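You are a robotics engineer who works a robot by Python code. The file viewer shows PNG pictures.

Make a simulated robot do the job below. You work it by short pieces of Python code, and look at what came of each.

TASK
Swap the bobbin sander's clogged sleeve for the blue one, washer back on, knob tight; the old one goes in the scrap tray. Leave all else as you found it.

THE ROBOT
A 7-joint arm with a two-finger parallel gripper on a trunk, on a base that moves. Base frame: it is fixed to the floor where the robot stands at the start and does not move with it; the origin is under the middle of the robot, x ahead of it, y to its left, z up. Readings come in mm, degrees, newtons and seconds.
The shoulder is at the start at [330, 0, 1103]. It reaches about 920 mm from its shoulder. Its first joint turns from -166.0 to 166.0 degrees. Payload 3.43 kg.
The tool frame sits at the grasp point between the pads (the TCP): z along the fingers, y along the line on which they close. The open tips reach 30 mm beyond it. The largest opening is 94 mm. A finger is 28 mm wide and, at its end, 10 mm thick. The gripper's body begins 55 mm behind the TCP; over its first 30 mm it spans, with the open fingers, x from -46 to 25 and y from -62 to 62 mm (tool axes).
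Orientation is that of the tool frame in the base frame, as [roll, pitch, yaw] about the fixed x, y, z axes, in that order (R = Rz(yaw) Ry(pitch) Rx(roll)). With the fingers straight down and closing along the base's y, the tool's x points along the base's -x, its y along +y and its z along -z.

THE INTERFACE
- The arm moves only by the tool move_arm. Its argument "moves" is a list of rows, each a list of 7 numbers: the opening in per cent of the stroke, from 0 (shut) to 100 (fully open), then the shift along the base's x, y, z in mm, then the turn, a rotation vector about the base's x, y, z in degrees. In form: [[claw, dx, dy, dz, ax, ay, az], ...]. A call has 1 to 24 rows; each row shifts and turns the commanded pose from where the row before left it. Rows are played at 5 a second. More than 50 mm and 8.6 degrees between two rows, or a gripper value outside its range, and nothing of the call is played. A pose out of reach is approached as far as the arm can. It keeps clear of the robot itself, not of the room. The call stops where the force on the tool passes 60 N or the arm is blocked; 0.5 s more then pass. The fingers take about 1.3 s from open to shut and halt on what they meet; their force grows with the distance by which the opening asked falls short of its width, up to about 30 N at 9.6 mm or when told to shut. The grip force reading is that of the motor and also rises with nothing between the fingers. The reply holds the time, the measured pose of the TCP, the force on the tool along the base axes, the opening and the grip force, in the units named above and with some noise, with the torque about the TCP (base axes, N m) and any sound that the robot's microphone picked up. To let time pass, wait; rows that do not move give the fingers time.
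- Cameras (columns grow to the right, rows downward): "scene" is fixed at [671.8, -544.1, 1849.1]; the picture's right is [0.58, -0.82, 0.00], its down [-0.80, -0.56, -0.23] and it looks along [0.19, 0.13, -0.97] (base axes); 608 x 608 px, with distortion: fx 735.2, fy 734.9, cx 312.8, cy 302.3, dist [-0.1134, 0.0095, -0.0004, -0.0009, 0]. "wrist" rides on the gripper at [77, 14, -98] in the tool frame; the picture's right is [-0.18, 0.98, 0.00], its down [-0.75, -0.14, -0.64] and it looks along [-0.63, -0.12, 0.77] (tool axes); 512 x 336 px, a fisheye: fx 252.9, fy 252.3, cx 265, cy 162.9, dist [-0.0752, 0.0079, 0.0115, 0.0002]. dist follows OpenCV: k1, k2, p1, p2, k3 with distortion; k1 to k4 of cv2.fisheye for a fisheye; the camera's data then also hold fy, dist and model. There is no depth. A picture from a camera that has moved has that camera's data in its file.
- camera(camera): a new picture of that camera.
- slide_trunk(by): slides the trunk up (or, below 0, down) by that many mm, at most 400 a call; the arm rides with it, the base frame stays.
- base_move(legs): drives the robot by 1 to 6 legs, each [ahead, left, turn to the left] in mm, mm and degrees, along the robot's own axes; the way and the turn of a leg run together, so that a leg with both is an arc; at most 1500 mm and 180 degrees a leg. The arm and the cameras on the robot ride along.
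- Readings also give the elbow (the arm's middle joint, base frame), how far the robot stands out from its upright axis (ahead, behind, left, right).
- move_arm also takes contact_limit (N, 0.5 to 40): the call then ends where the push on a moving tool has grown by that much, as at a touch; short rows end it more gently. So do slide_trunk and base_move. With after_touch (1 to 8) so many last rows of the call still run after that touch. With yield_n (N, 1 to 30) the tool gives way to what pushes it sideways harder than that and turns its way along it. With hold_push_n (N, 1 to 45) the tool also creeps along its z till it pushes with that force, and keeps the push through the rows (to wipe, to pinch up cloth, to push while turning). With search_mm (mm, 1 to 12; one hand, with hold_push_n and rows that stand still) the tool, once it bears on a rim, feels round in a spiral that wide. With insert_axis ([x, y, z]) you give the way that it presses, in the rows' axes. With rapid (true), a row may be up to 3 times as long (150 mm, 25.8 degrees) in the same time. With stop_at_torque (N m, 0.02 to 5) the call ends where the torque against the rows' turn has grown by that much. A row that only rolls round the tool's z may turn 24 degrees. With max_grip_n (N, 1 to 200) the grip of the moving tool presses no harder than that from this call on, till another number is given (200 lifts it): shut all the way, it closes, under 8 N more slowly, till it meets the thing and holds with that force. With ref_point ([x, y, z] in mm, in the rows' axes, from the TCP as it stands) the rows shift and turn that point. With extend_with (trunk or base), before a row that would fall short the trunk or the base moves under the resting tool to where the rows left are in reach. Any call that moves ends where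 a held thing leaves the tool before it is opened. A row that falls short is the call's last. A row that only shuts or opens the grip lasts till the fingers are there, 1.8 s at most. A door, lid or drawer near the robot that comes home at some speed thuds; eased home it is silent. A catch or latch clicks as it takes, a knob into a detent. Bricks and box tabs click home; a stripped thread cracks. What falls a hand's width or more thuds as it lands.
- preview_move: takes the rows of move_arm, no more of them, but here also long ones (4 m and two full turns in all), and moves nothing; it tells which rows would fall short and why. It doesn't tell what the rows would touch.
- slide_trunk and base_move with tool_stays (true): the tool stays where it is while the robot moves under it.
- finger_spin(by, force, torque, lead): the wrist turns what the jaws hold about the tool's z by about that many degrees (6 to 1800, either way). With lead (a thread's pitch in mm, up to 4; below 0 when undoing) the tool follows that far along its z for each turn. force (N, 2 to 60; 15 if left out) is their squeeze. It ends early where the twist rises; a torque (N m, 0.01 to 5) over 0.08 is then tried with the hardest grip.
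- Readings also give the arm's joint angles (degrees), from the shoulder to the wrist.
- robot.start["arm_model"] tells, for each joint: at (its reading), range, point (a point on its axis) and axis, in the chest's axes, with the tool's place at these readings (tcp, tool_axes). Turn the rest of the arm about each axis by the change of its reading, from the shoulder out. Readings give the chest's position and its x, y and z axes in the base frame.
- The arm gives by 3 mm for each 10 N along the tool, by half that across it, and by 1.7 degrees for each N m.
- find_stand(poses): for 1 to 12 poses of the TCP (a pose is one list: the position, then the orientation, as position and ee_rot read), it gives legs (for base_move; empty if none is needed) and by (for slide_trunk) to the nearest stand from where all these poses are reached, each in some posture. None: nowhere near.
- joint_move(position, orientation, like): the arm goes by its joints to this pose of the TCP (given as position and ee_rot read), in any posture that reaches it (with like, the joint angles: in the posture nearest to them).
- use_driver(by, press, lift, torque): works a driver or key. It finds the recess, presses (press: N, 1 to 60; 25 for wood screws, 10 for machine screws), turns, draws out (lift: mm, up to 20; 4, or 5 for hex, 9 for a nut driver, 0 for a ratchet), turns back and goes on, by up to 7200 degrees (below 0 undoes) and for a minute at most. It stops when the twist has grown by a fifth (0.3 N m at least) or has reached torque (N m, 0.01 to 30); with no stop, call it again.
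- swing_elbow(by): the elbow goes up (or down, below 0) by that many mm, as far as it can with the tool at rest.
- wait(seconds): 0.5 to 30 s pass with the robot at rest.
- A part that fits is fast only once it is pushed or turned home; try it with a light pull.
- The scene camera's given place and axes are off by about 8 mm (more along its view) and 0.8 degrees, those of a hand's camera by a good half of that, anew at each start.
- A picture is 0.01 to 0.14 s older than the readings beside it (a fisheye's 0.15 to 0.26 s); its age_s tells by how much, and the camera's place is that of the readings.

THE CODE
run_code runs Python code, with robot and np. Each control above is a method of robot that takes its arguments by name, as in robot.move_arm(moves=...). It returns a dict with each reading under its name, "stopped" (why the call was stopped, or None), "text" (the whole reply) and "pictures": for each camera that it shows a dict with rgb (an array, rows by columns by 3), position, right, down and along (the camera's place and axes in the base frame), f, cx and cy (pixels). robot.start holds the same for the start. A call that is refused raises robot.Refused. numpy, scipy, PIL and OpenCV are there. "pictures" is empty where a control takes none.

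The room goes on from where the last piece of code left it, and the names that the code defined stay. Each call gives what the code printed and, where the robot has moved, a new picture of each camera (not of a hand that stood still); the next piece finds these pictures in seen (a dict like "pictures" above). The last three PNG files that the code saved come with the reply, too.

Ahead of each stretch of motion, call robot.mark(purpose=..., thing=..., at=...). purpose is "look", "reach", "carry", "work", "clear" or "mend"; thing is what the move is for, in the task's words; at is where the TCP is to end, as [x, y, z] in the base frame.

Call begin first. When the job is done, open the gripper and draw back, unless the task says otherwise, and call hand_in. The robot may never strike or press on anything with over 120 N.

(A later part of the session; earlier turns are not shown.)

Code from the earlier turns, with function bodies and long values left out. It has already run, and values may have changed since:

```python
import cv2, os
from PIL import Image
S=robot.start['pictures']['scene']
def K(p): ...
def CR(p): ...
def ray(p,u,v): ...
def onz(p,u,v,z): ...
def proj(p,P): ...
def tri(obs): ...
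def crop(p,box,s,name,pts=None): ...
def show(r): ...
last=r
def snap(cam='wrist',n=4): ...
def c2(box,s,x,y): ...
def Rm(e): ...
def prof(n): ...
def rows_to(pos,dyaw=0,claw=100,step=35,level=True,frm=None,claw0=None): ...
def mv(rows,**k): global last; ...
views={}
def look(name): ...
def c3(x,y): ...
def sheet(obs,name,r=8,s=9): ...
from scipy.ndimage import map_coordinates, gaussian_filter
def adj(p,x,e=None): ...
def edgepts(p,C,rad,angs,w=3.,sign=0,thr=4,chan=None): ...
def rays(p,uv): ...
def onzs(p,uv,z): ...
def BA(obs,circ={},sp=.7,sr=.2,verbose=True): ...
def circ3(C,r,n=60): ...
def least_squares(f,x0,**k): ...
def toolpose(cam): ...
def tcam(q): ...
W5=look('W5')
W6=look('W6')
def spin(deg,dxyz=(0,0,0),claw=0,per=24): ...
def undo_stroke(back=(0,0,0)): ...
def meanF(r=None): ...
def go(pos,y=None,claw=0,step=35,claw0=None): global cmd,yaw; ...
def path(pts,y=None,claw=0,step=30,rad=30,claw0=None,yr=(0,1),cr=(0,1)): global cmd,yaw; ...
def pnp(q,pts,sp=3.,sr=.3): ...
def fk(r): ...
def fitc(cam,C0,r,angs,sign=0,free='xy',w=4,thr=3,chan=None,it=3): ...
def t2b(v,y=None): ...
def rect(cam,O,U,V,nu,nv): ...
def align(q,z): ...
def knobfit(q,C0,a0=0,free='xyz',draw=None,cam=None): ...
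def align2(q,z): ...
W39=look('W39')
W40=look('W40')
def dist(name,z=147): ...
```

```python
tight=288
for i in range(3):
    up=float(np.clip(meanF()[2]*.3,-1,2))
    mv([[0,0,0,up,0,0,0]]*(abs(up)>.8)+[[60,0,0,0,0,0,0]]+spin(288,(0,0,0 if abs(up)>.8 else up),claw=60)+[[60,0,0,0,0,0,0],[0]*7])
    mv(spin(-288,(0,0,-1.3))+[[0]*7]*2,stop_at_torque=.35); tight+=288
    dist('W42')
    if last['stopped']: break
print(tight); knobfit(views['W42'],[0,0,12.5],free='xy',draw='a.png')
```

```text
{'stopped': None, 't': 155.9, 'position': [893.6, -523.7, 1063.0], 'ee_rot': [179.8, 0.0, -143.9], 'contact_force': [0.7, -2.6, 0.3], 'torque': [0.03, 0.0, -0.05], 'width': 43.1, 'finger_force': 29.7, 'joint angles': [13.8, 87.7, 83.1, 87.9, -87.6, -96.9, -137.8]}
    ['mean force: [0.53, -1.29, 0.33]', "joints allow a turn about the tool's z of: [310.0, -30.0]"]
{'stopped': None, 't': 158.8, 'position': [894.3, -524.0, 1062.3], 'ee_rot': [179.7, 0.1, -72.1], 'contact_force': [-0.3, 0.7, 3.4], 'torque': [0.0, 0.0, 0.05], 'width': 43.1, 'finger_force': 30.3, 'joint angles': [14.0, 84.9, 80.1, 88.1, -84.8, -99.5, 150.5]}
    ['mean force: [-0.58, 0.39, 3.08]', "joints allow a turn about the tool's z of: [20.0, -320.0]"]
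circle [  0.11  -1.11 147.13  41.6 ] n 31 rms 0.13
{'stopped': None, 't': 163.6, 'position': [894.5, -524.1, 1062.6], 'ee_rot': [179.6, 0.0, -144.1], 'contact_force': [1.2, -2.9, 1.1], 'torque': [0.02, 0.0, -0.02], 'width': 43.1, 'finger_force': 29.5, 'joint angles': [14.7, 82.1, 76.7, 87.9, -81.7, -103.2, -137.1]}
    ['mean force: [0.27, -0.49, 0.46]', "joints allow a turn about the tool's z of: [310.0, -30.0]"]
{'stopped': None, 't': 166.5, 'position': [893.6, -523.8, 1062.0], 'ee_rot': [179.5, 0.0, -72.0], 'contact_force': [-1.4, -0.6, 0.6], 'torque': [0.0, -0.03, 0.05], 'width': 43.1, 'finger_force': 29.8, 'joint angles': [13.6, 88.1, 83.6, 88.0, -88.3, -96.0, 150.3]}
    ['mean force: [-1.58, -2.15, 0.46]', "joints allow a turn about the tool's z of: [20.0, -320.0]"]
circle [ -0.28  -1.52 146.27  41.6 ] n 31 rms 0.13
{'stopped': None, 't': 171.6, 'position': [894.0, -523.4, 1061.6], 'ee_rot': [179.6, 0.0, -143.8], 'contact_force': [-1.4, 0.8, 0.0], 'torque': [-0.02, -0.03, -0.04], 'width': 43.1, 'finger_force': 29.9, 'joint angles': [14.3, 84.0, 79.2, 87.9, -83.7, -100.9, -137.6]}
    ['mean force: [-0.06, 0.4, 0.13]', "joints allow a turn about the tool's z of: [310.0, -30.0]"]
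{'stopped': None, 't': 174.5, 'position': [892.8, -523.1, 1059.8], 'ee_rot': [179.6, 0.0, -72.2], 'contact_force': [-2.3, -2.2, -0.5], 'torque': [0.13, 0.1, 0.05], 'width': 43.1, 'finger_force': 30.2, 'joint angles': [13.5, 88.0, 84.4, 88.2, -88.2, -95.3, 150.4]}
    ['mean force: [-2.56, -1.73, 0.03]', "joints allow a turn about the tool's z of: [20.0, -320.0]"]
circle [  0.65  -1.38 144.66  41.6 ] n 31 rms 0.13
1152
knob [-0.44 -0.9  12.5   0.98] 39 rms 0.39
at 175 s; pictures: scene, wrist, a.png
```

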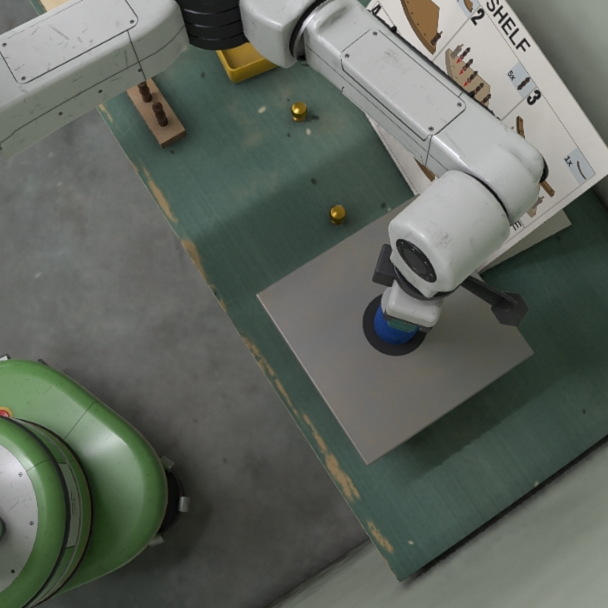

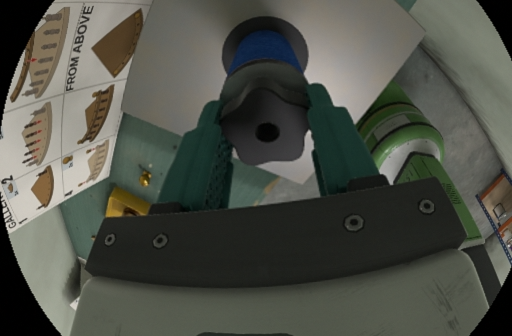

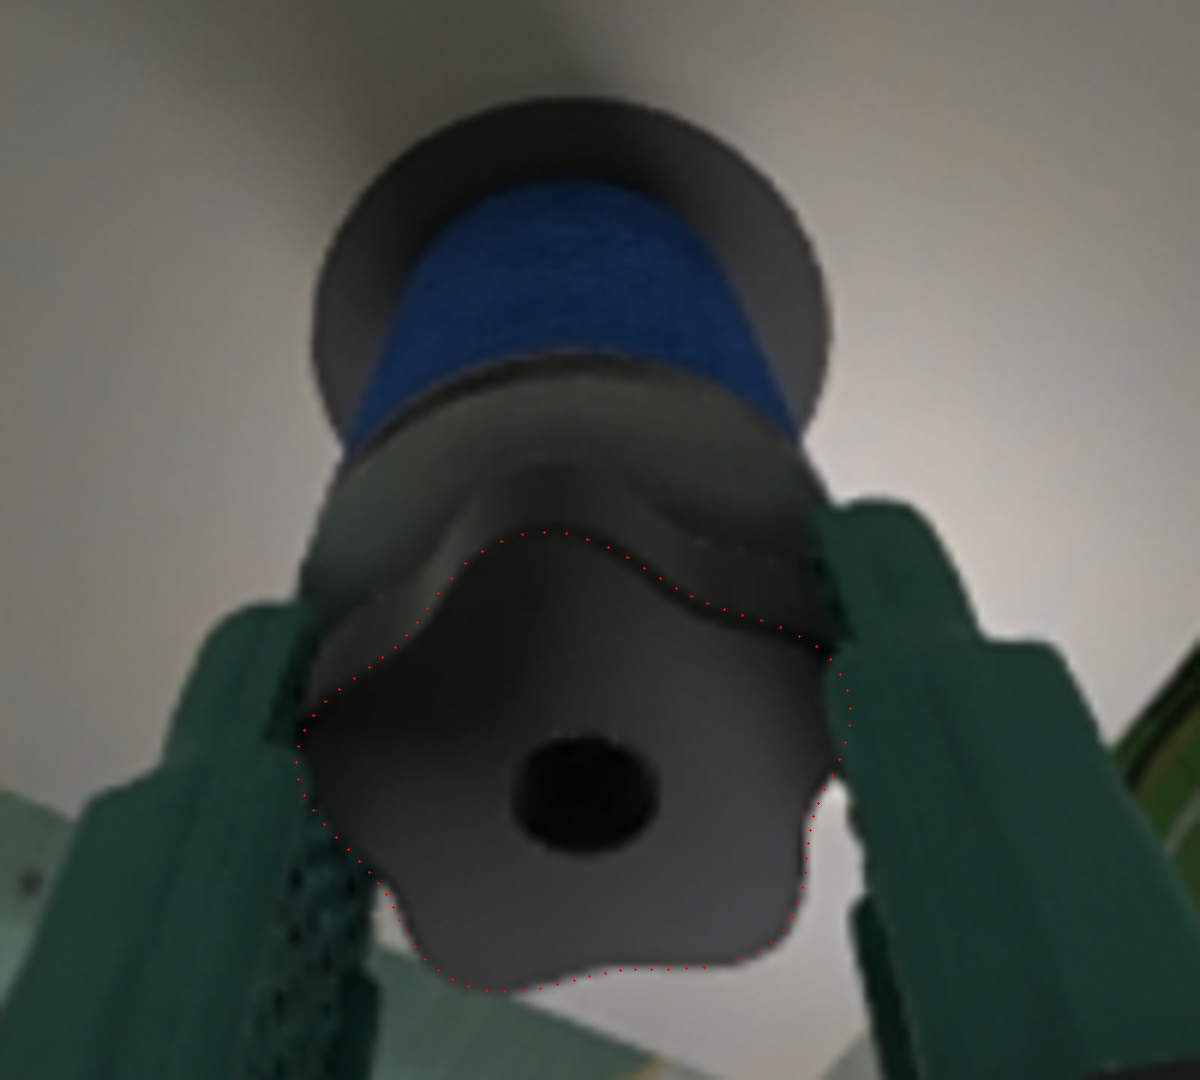

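```python
mv([[60,0,0,0,0,0,0]]+spin(288,(-.15,-.1,0),claw=60)+[[60,0,0,0,0,0,0],[0]*7])
mv(spin(-288,(0,0,-1.2),per=14.4)+[[0]*7]*2,stop_at_torque=.3)
dist('W43'); knobfit(views['W43'],[0,0,12.5],free='xy',draw='a.png')
```

```text
{'stopped': None, 't': 179.7, 'position': [893.5, -522.9, 1059.9], 'ee_rot': [179.5, -0.1, -144.0], 'contact_force': [-0.4, -0.1, 0.0], 'torque': [0.01, -0.03, -0.01], 'width': 43.1, 'finger_force': 29.5, 'joint angles': [14.2, 84.4, 79.7, 87.8, -84.3, -100.3, -137.5]}
    ['mean force: [-0.1, -0.82, 0.0]', "joints allow a turn about the tool's z of: [310.0, -30.0]"]
{'stopped': None, 't': 184.2, 'position': [893.0, -523.5, 1059.2], 'ee_rot': [179.4, 0.1, -71.9], 'contact_force': [-3.4, -2.2, 0.4], 'torque': [0.02, -0.01, 0.07], 'width': 43.1, 'finger_force': 29.9, 'joint angles': [13.5, 87.3, 84.0, 88.2, -87.6, -95.7, 150.1]}
    ['mean force: [-2.71, -2.0, 1.3]', "joints allow a turn about the tool's z of: [20.0, -320.0]"]
circle [  0.95  -1.62 143.82  41.6 ] n 31 rms 0.14
knob [ 0.46 -0.93 12.5   1.72] 37 rms 0.36
at 184 s; pictures: scene, wrist, a.png
```

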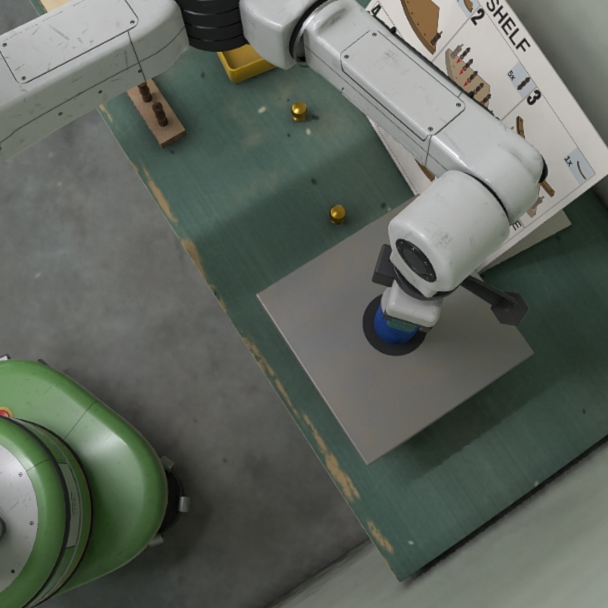

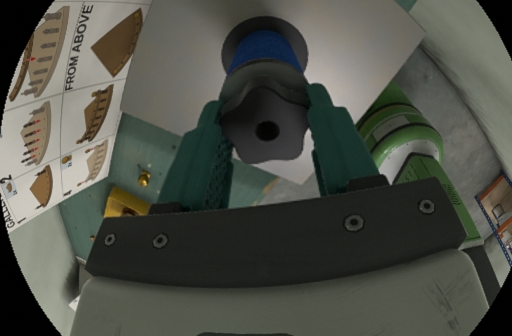

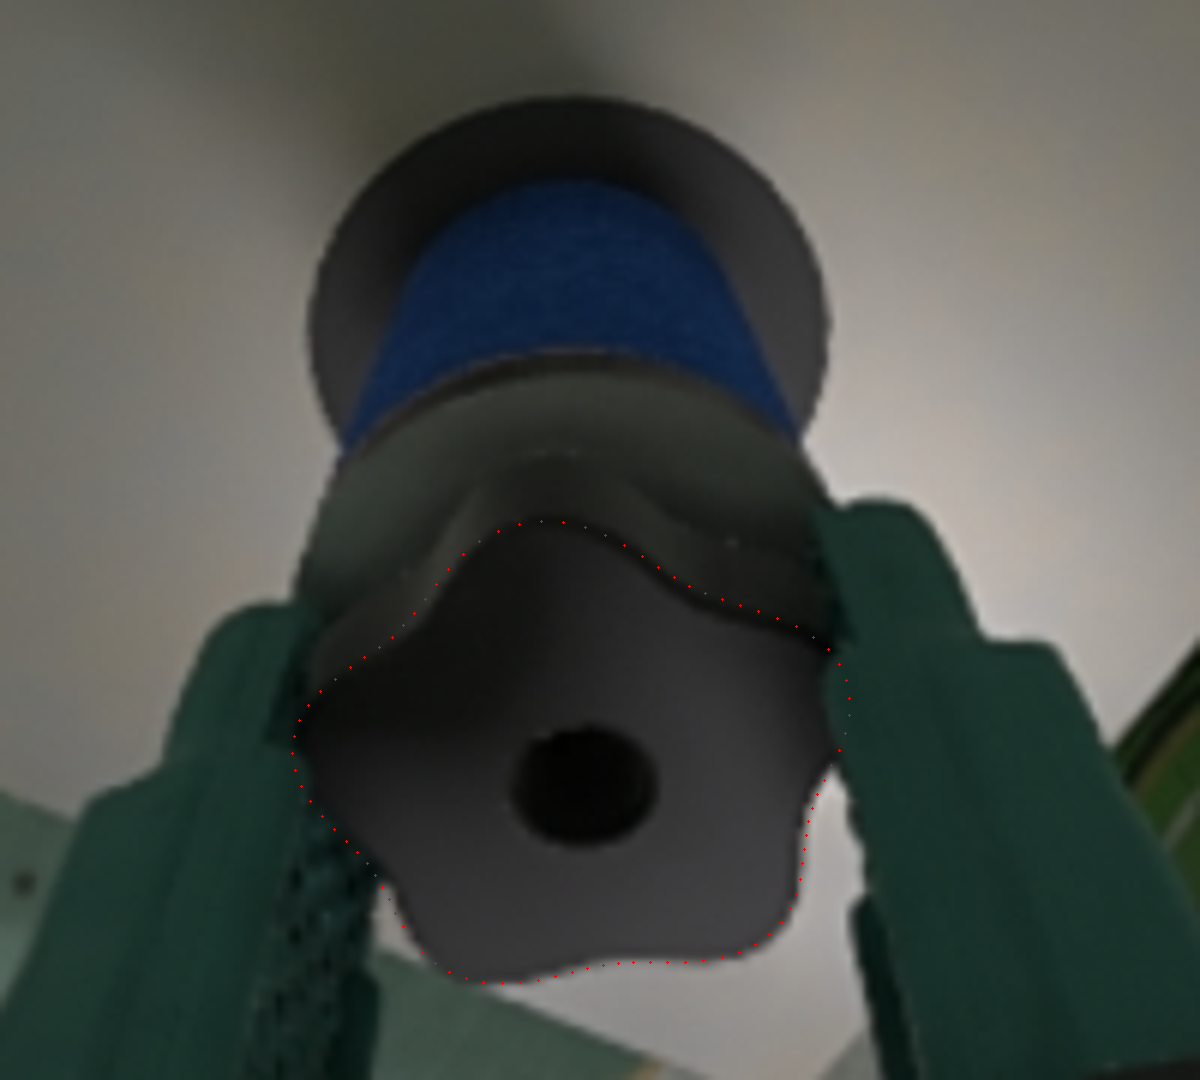

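```python
mv([[60,0,0,0,0,0,0]]+spin(288,(-.1,-.1,0.2),claw=60)+[[60,0,0,0,0,0,0],[0]*7])
mv(spin(-192,(0,0,-.7),per=8),stop_at_torque=.4)
dist('W44'); knobfit(views['W44'],[0,0,12.5],free='xy',draw='a.png')
```

```text
{'stopped': None, 't': 189.1, 'position': [894.8, -522.8, 1058.4], 'ee_rot': [179.7, 0.0, -144.0], 'contact_force': [-1.2, 1.3, -0.3], 'torque': [-0.05, 0.03, 0.0], 'width': 43.1, 'finger_force': 29.8, 'joint angles': [14.1, 84.0, 79.6, 88.0, -83.7, -100.3, -137.5]}
    ['mean force: [-0.18, 0.11, 0.21]', "joints allow a turn about the tool's z of: [310.0, -30.0]"]
{'stopped': 'stopped in row 4: the torque grew by the amount asked; the commanded pose is now the measured one', 't': 190.4, 'position': [895.5, -523.1, 1057.9], 'ee_rot': [179.8, 0.1, -165.7], 'contact_force': [-1.8, -0.3, 0.7], 'torque': [-0.11, 0.02, -0.14], 'width': 43.1, 'finger_force': 30.2, 'joint angles': [14.0, 84.5, 80.3, 88.0, -84.1, -99.6, -115.8]}
    ["joints allow a turn about the tool's z of: [280.0, -60.0]", 'stopped in row 4: the torque grew by the amount asked; the commanded pose is now the measured one']
circle [  0.84  -0.83 142.9   41.6 ] n 31 rms 0.12
knob [-0.08 -0.86 12.5   2.06] 36 rms 0.33
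at 190 s; pictures: scene, wrist, a.png
```

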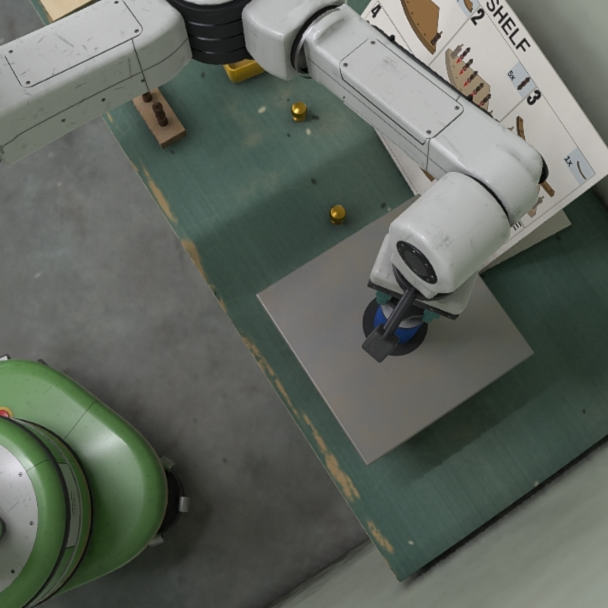

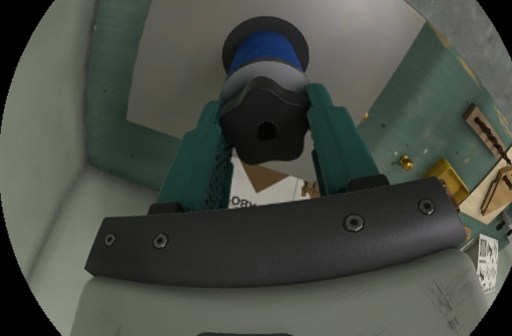

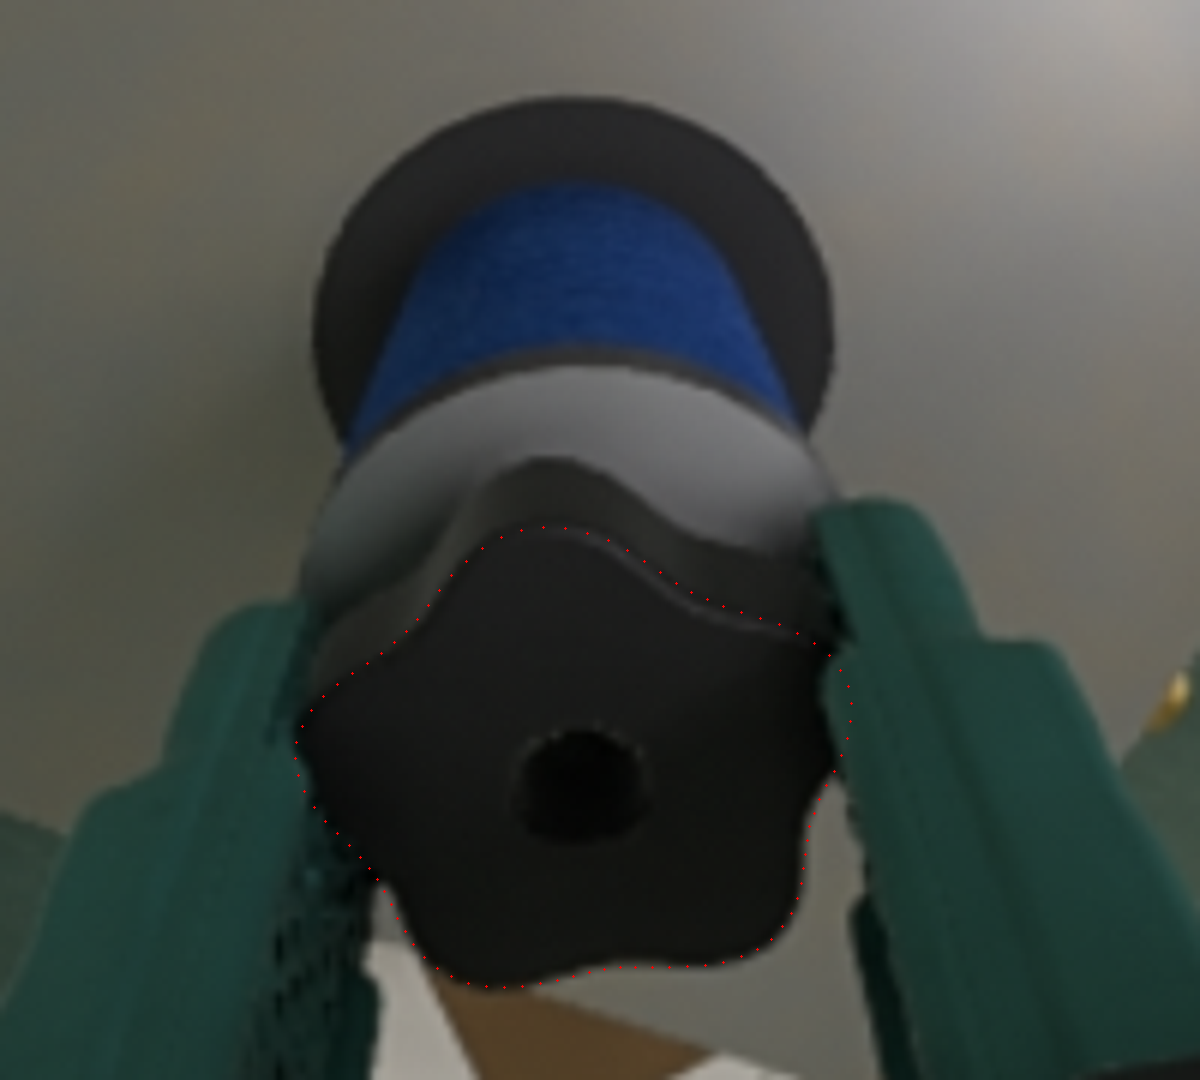

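```python
for i in range(5):
    mv([[0,0,0,0,0,0,-1.25]]*2,stop_at_torque=1.1)
    if last['stopped'] or last['torque'][2]>.8: break
dist('W45'); knobfit(views['W45'],[0,0,12.5],free='xy',draw='a.png')
```

```text
{'stopped': None, 't': 191.1, 'position': [895.6, -523.1, 1057.9], 'ee_rot': [179.8, 0.1, -167.1], 'contact_force': [-0.8, -0.1, 1.0], 'torque': [-0.05, 0.06, 0.13], 'width': 43.1, 'finger_force': 30.4, 'joint angles': [14.1, 84.4, 80.3, 88.0, -84.1, -99.7, -114.4]}
    ["joints allow a turn about the tool's z of: [280.0, -60.0]"]
{'stopped': None, 't': 192.4, 'position': [895.7, -523.2, 1057.9], 'ee_rot': [179.7, -0.1, -170.1], 'contact_force': [-0.6, 0.8, 3.9], 'torque': [-0.19, 0.03, 0.04], 'width': 43.1, 'finger_force': 29.9, 'joint angles': [14.0, 84.4, 80.2, 87.9, -84.1, -99.6, -111.2]}
    ["joints allow a turn about the tool's z of: [280.0, -60.0]"]
{'stopped': None, 't': 193.1, 'position': [895.6, -523.2, 1057.8], 'ee_rot': [179.9, 0.2, -172.2], 'contact_force': [1.0, -0.3, 9.0], 'torque': [0.2, 0.1, 0.24], 'width': 43.1, 'finger_force': 30.3, 'joint angles': [14.1, 84.4, 80.3, 88.0, -84.0, -99.7, -109.3]}
    ["joints allow a turn about the tool's z of: [280.0, -60.0]"]
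{'stopped': None, 't': 193.7, 'position': [895.7, -523.3, 1057.7], 'ee_rot': [179.7, 0.0, -174.5], 'contact_force': [0.4, 0.6, 3.3], 'torque': [0.06, 0.03, 0.34], 'width': 43.1, 'finger_force': 29.6, 'joint angles': [14.1, 84.4, 80.3, 88.0, -84.0, -99.7, -106.9]}
    ["joints allow a turn about the tool's z of: [270.0, -70.0]"]
{'stopped': None, 't': 194.3, 'position': [895.8, -523.4, 1057.6], 'ee_rot': [179.8, 0.1, -177.3], 'contact_force': [-0.5, 0.1, 0.7], 'torque': [-0.04, 0.07, 0.03], 'width': 43.1, 'finger_force': 29.6, 'joint angles': [14.1, 84.4, 80.2, 88.0, -84.0, -99.7, -104.2]}
    ["joints allow a turn about the tool's z of: [270.0, -70.0]"]
circle [  0.98  -0.78 142.9   41.6 ] n 31 rms 0.11
knob [-0.21 -0.79 12.5   0.46] 38 rms 0.37
at 194 s; pictures: scene, wrist, a.png
```

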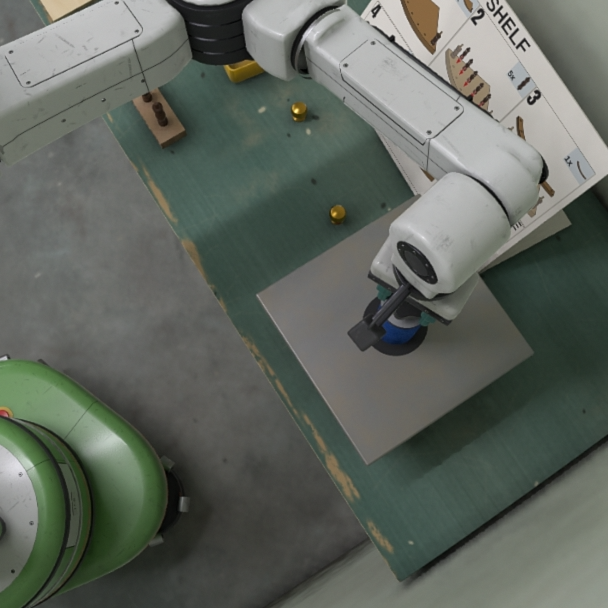

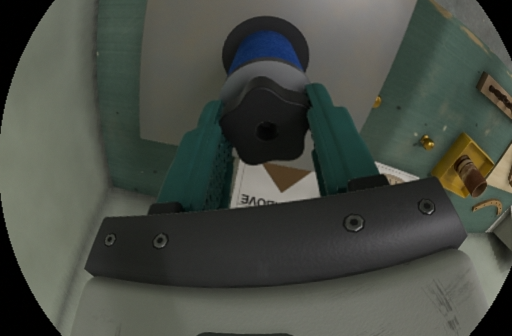

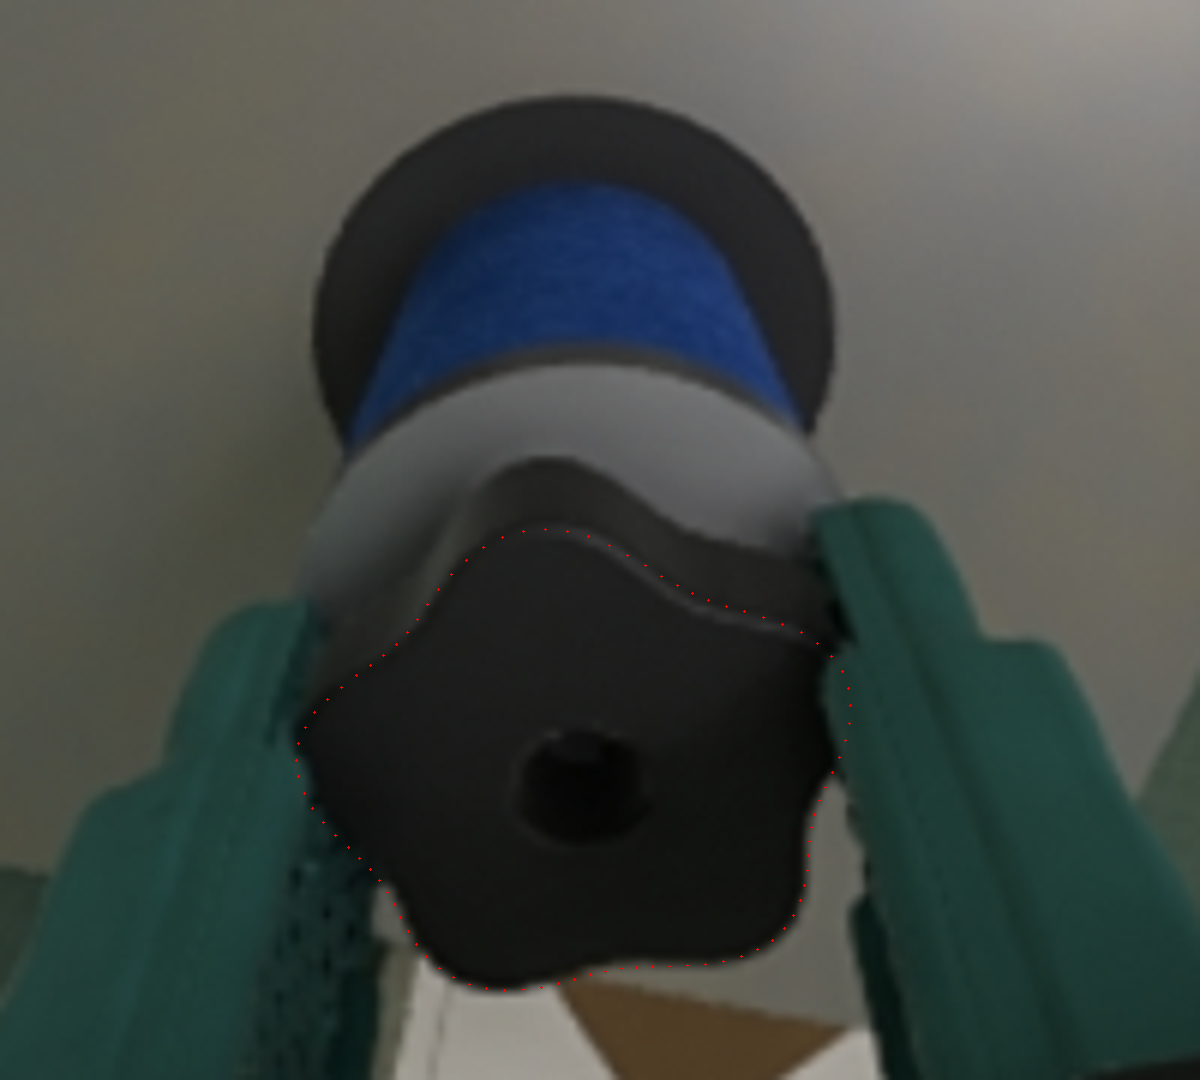

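```python
mv([[0,0,0,0,0,0,-2]]*12+[[0]*7]*3,stop_at_torque=.9)
dist('W46'); knobfit(views['W46'],[0,0,12.5],free='xy',draw='a.png')
```

```text
{'stopped': None, 't': 197.3, 'position': [895.3, -524.7, 1057.5], 'ee_rot': [179.8, -0.1, 158.7], 'contact_force': [-1.4, -5.2, 0.9], 'torque': [0.19, 0.01, 0.26], 'width': 43.1, 'finger_force': 30.2, 'joint angles': [14.0, 84.8, 80.9, 88.0, -84.3, -99.1, -80.0]}
    ['mean force: [-1.33, -4.77, 0.94]', "joints allow a turn about the tool's z of: [250.0, -90.0]"]
circle [  0.96  -0.71 142.82  41.6 ] n 31 rms 0.11
knob [-0.22 -0.83 12.5   0.1 ] 39 rms 0.44
at 197 s; pictures: scene, wrist, a.png
```

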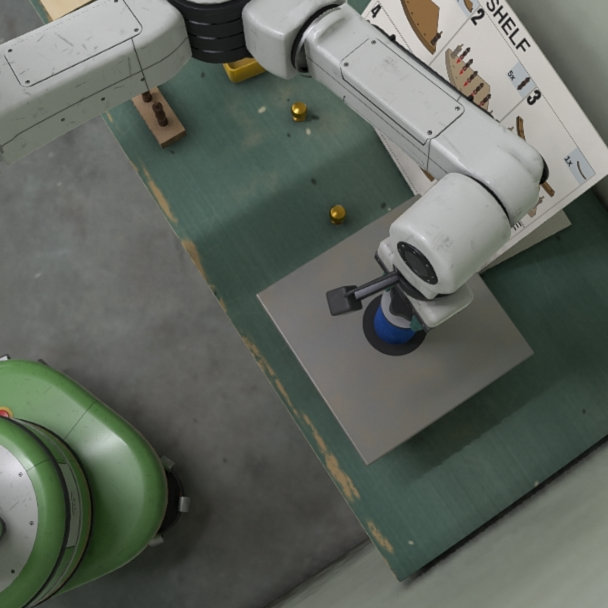

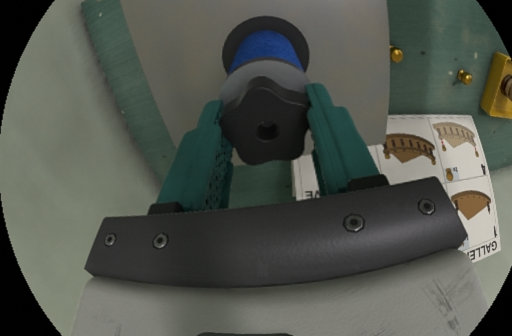

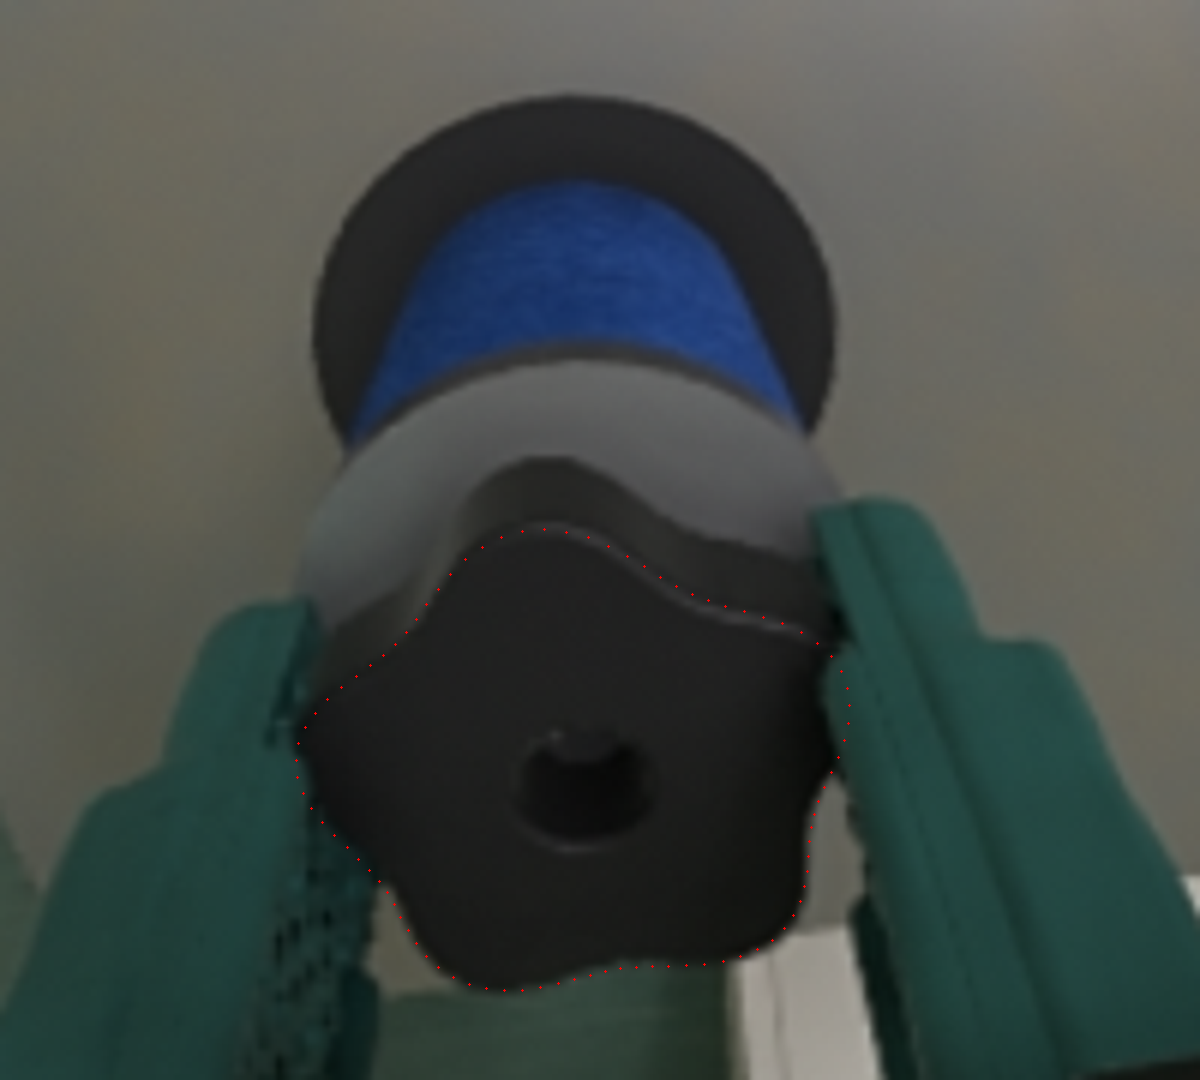

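```python
def unwrap(q):
    t=tcam(q); a=np.radians(np.arange(-55,55,.25)); z=np.arange(50,135,.5)
    P=np.array([[.8+27*np.cos(x),-.7+27*np.sin(x),h] for h in z for x in a]); uv=proj(t,P).reshape(len(z),len(a),2).astype(np.float32)
    g=cv2.remap(q['rgb'].astype(np.float32).mean(2),uv[...,0],uv[...,1],cv2.INTER_CUBIC); return gaussian_filter(g,2)-gaussian_filter(g,12)
U=[unwrap(views[n]) for n in ('W44','W45','W46')]
for A,B in ((U[0],U[1]),(U[1],U[2])):
    cs=[(np.corrcoef(A[15:-15,max(0,s)+10:440+min(0,s)-10].ravel(),B[15:-15,max(0,-s)+10:440+min(0,-s)-10].ravel())[0,1],s*.25) for s in range(-140,141,2)]
    print(sorted(cs)[-3:], cs[70])
for i in range(4):
    mv([[0,0,-.05,0,0,0,-2]]*3+[[0]*7],stop_at_torque=.7)
    if last['stopped'] or last['torque'][2]>.7: break
dist('W47'); knobfit(views['W47'],[0,0,12.5],free='xy',draw='a.png')
```

```text
[(np.float64(0.3740459131718179), 10.5), (np.float64(0.38738426210886234), 9.5), (np.float64(0.3888196890057719), 10.0)] (np.float64(0.2045024314321287), 0.0)
[(np.float64(0.4161549724394419), 24.5), (np.float64(0.4175074116955821), 25.5), (np.float64(0.4239453223427163), 25.0)] (np.float64(0.0637364804916515), 0.0)
{'stopped': None, 't': 198.6, 'position': [894.7, -523.6, 1057.7], 'ee_rot': [-179.9, 0.0, 153.2], 'contact_force': [0.7, -6.8, 2.7], 'torque': [-0.12, 0.0, 0.45], 'width': 42.9, 'finger_force': 30.0, 'joint angles': [14.1, 84.7, 80.8, 87.8, -84.3, -98.9, -74.7]}
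    ["joints allow a turn about the tool's z of: [240.0, -100.0]"]
{'stopped': None, 't': 199.5, 'position': [894.5, -523.7, 1057.7], 'ee_rot': [180.0, 0.1, 146.7], 'contact_force': [1.0, -3.1, 0.7], 'torque': [0.0, 0.07, 0.2], 'width': 42.9, 'finger_force': 30.1, 'joint angles': [14.0, 85.5, 81.5, 87.9, -85.0, -98.2, -68.3]}
    ["joints allow a turn about the tool's z of: [240.0, -100.0]"]
{'stopped': None, 't': 200.4, 'position': [894.3, -523.8, 1057.6], 'ee_rot': [-179.9, 0.2, 141.0], 'contact_force': [0.9, -1.9, 1.7], 'torque': [-0.13, 0.06, 0.29], 'width': 42.9, 'finger_force': 29.8, 'joint angles': [14.0, 85.4, 81.5, 88.0, -84.9, -98.2, -62.6]}
    ["joints allow a turn about the tool's z of: [230.0, -110.0]"]
{'stopped': None, 't': 201.5, 'position': [893.5, -524.9, 1057.4], 'ee_rot': [179.9, 0.1, 134.9], 'contact_force': [-1.0, -6.5, -0.2], 'torque': [0.09, -0.12, 0.23], 'width': 42.8, 'finger_force': 28.2, 'joint angles': [14.2, 85.4, 81.5, 87.9, -84.9, -98.4, -56.7]}
    ["joints allow a turn about the tool's z of: [220.0, -120.0]"]
circle [  0.92   0.4  142.52  41.6 ] n 31 rms 0.11
knob [-0.47  0.68 12.5  -8.14] 38 rms 0.35
at 202 s; pictures: scene, wrist, a.png
```

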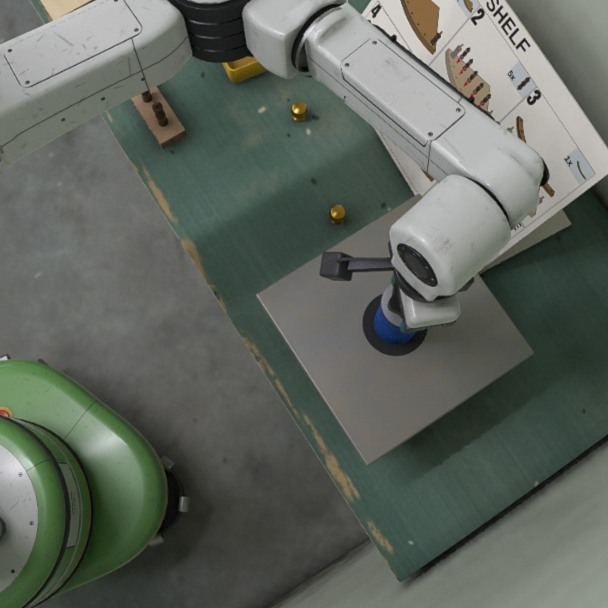

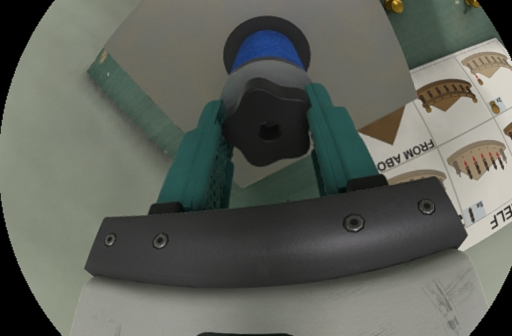

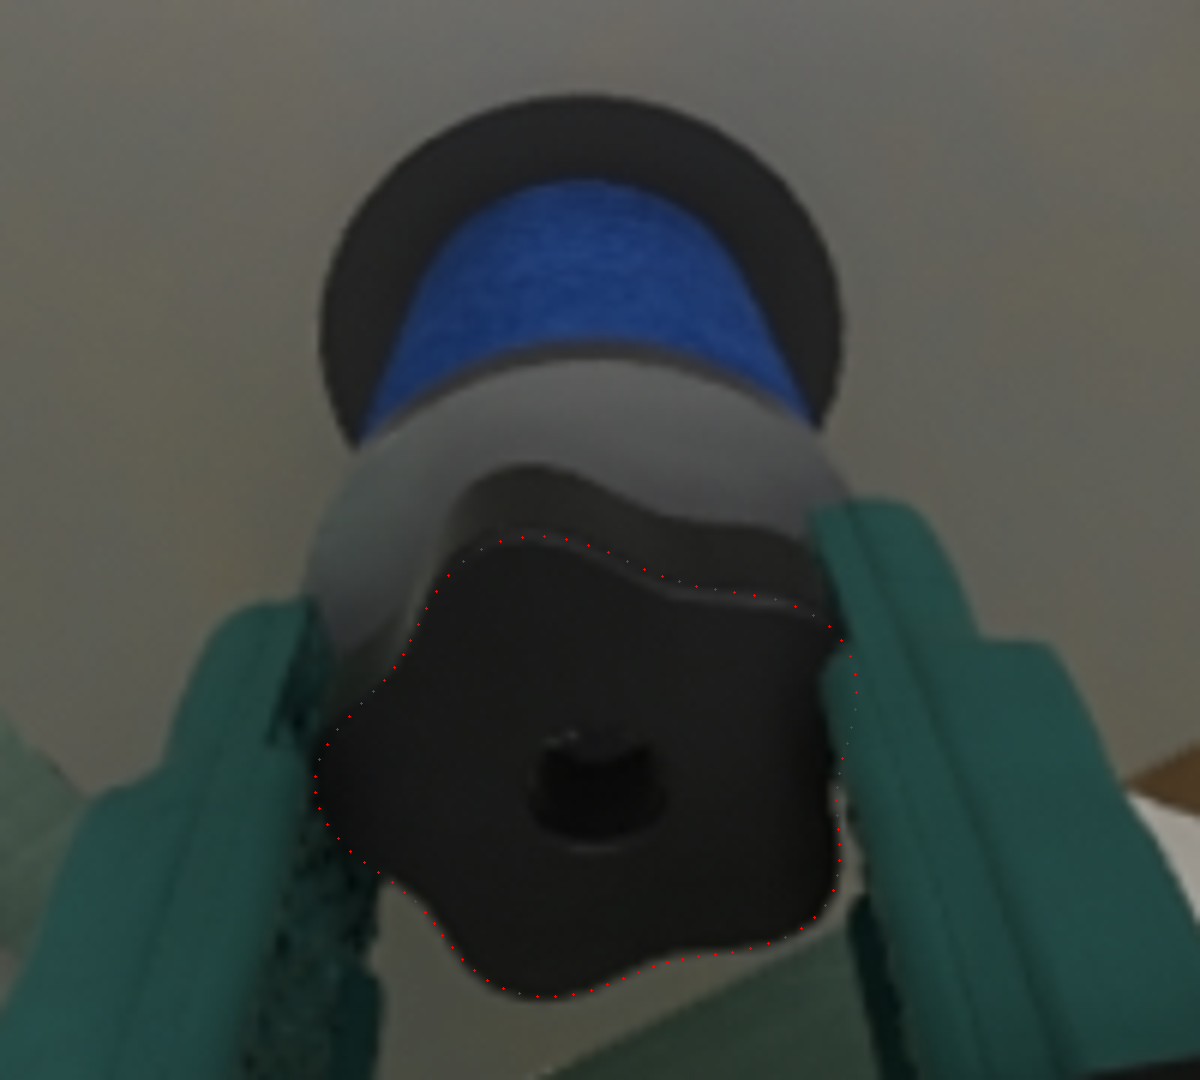

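```python
for n in ('W5','W6','W7'): knobfit(views[n],[0,0,12.5],free='xy')
mv([[0,-.1,-.4,0,0,0,-2]]*2+[[0,0,-.05,0,0,0,-3]]*7,stop_at_torque=.65)
dist('W48'); knobfit(views['W48'],[0,1,12.5],a0=-12,free='xy',draw='a.png')
```

```text
knob [ 1.55 -0.49 12.5   1.05] 36 rms 0.39
knob [ 0.19 -0.87 12.5   2.5 ] 33 rms 0.43
knob [ 0.2  -0.98 12.5   2.44] 37 rms 0.35
{'stopped': None, 't': 204.0, 'position': [893.6, -526.3, 1058.0], 'ee_rot': [-179.9, 0.0, 110.4], 'contact_force': [-2.3, -2.1, 0.9], 'torque': [-0.09, 0.13, 0.56], 'width': 43.0, 'finger_force': 30.1, 'joint angles': [14.3, 86.1, 81.9, 87.4, -85.7, -97.9, -32.0]}
    ["joints allow a turn about the tool's z of: [200.0, -140.0]"]
circle [  3.09   0.43 142.04  41.6 ] n 31 rms 0.10
knob [  1.18   0.24  12.5  -30.2 ] 34 rms 0.36
at 204 s; pictures: scene, wrist, a.png
```

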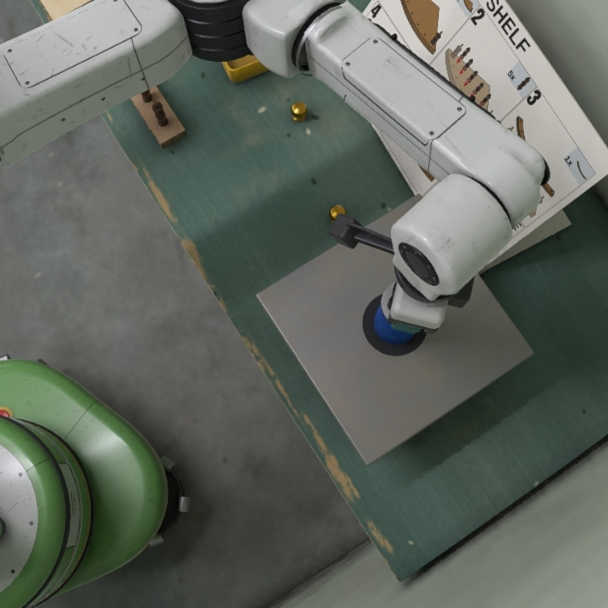

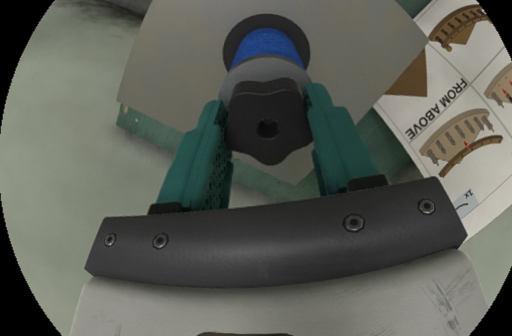

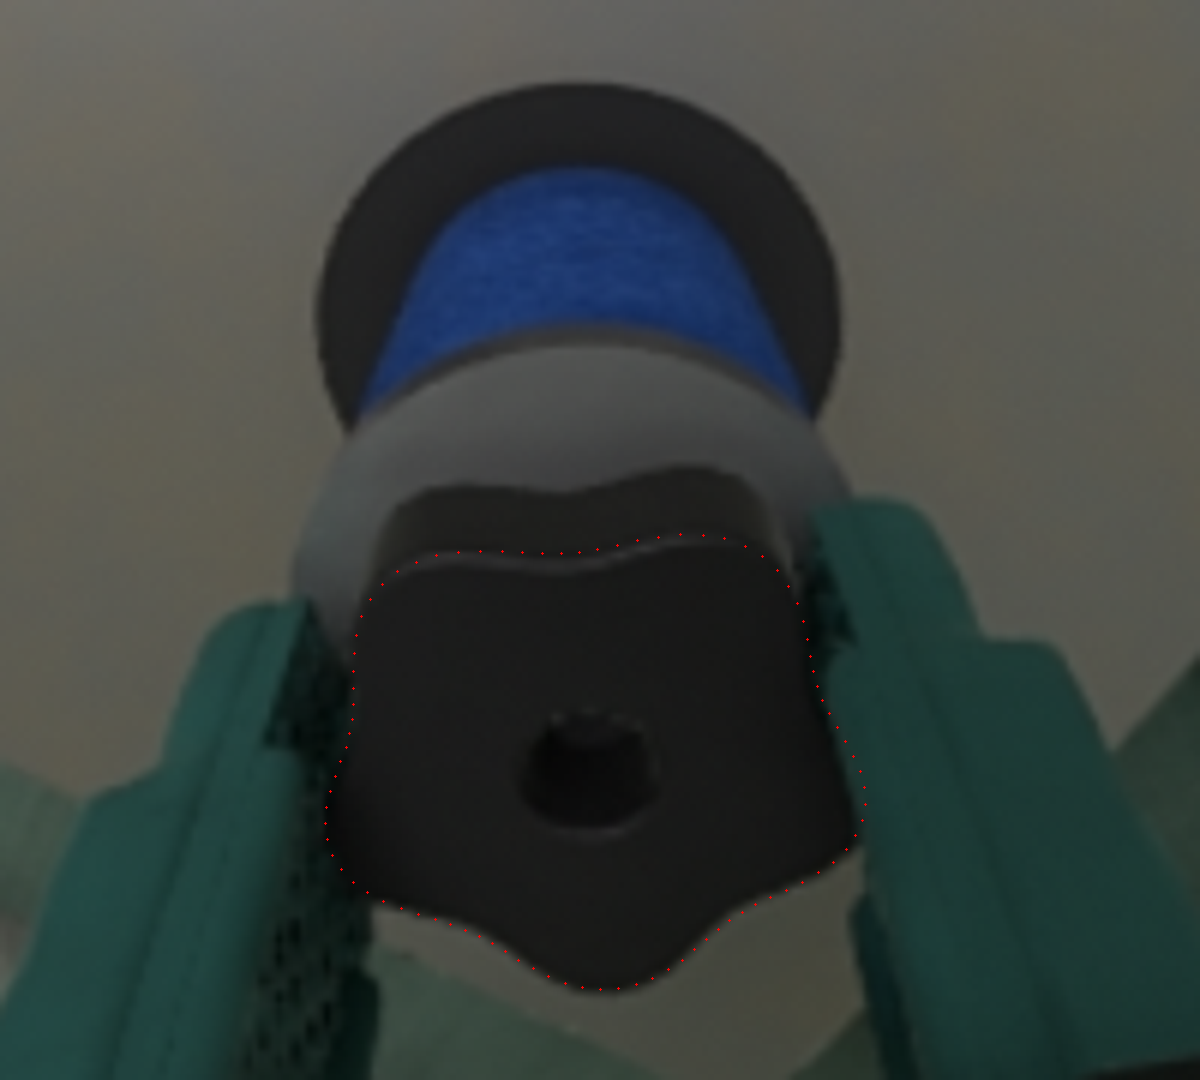

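```python
cmd=np.array([894.,-525.,1058.]); yaw=110.4
robot.mark(purpose='clear',thing='sander knob',at=[840,-385,1180])
mv([[70,0,0,0,0,0,0]]+path([[894,-525,1120],[840,-385,1180]],claw=100,claw0=70,rad=30,cr=(0,.5)))
W49=look('W49'); crop(W49,(0,0,512,336),3,'a.png')
S4=snap('scene',6)
Image.fromarray(np.hstack([S['rgb'],S4['rgb']])).save('b.png')
Image.fromarray(np.hstack([S['rgb'][260:365,350:450],S4['rgb'][260:365,350:450]])).resize((1400,735),Image.BICUBIC).save('c.png')
```

```text
{'stopped': None, 't': 207.6, 'position': [840.2, -385.8, 1179.9], 'ee_rot': [179.7, 0.3, 109.3], 'contact_force': [0.8, 0.0, -0.2], 'torque': [-0.04, 0.0, -0.03], 'width': 93.7, 'finger_force': 0.0, 'joint angles': [-3.0, 101.5, 74.7, 114.5, -106.6, -98.8, -44.0]}
    ["joints allow a turn about the tool's z of: [220.0, -130.0]"]
at 208 s; pictures: scene, wrist, a.png, b.png, c.png
```

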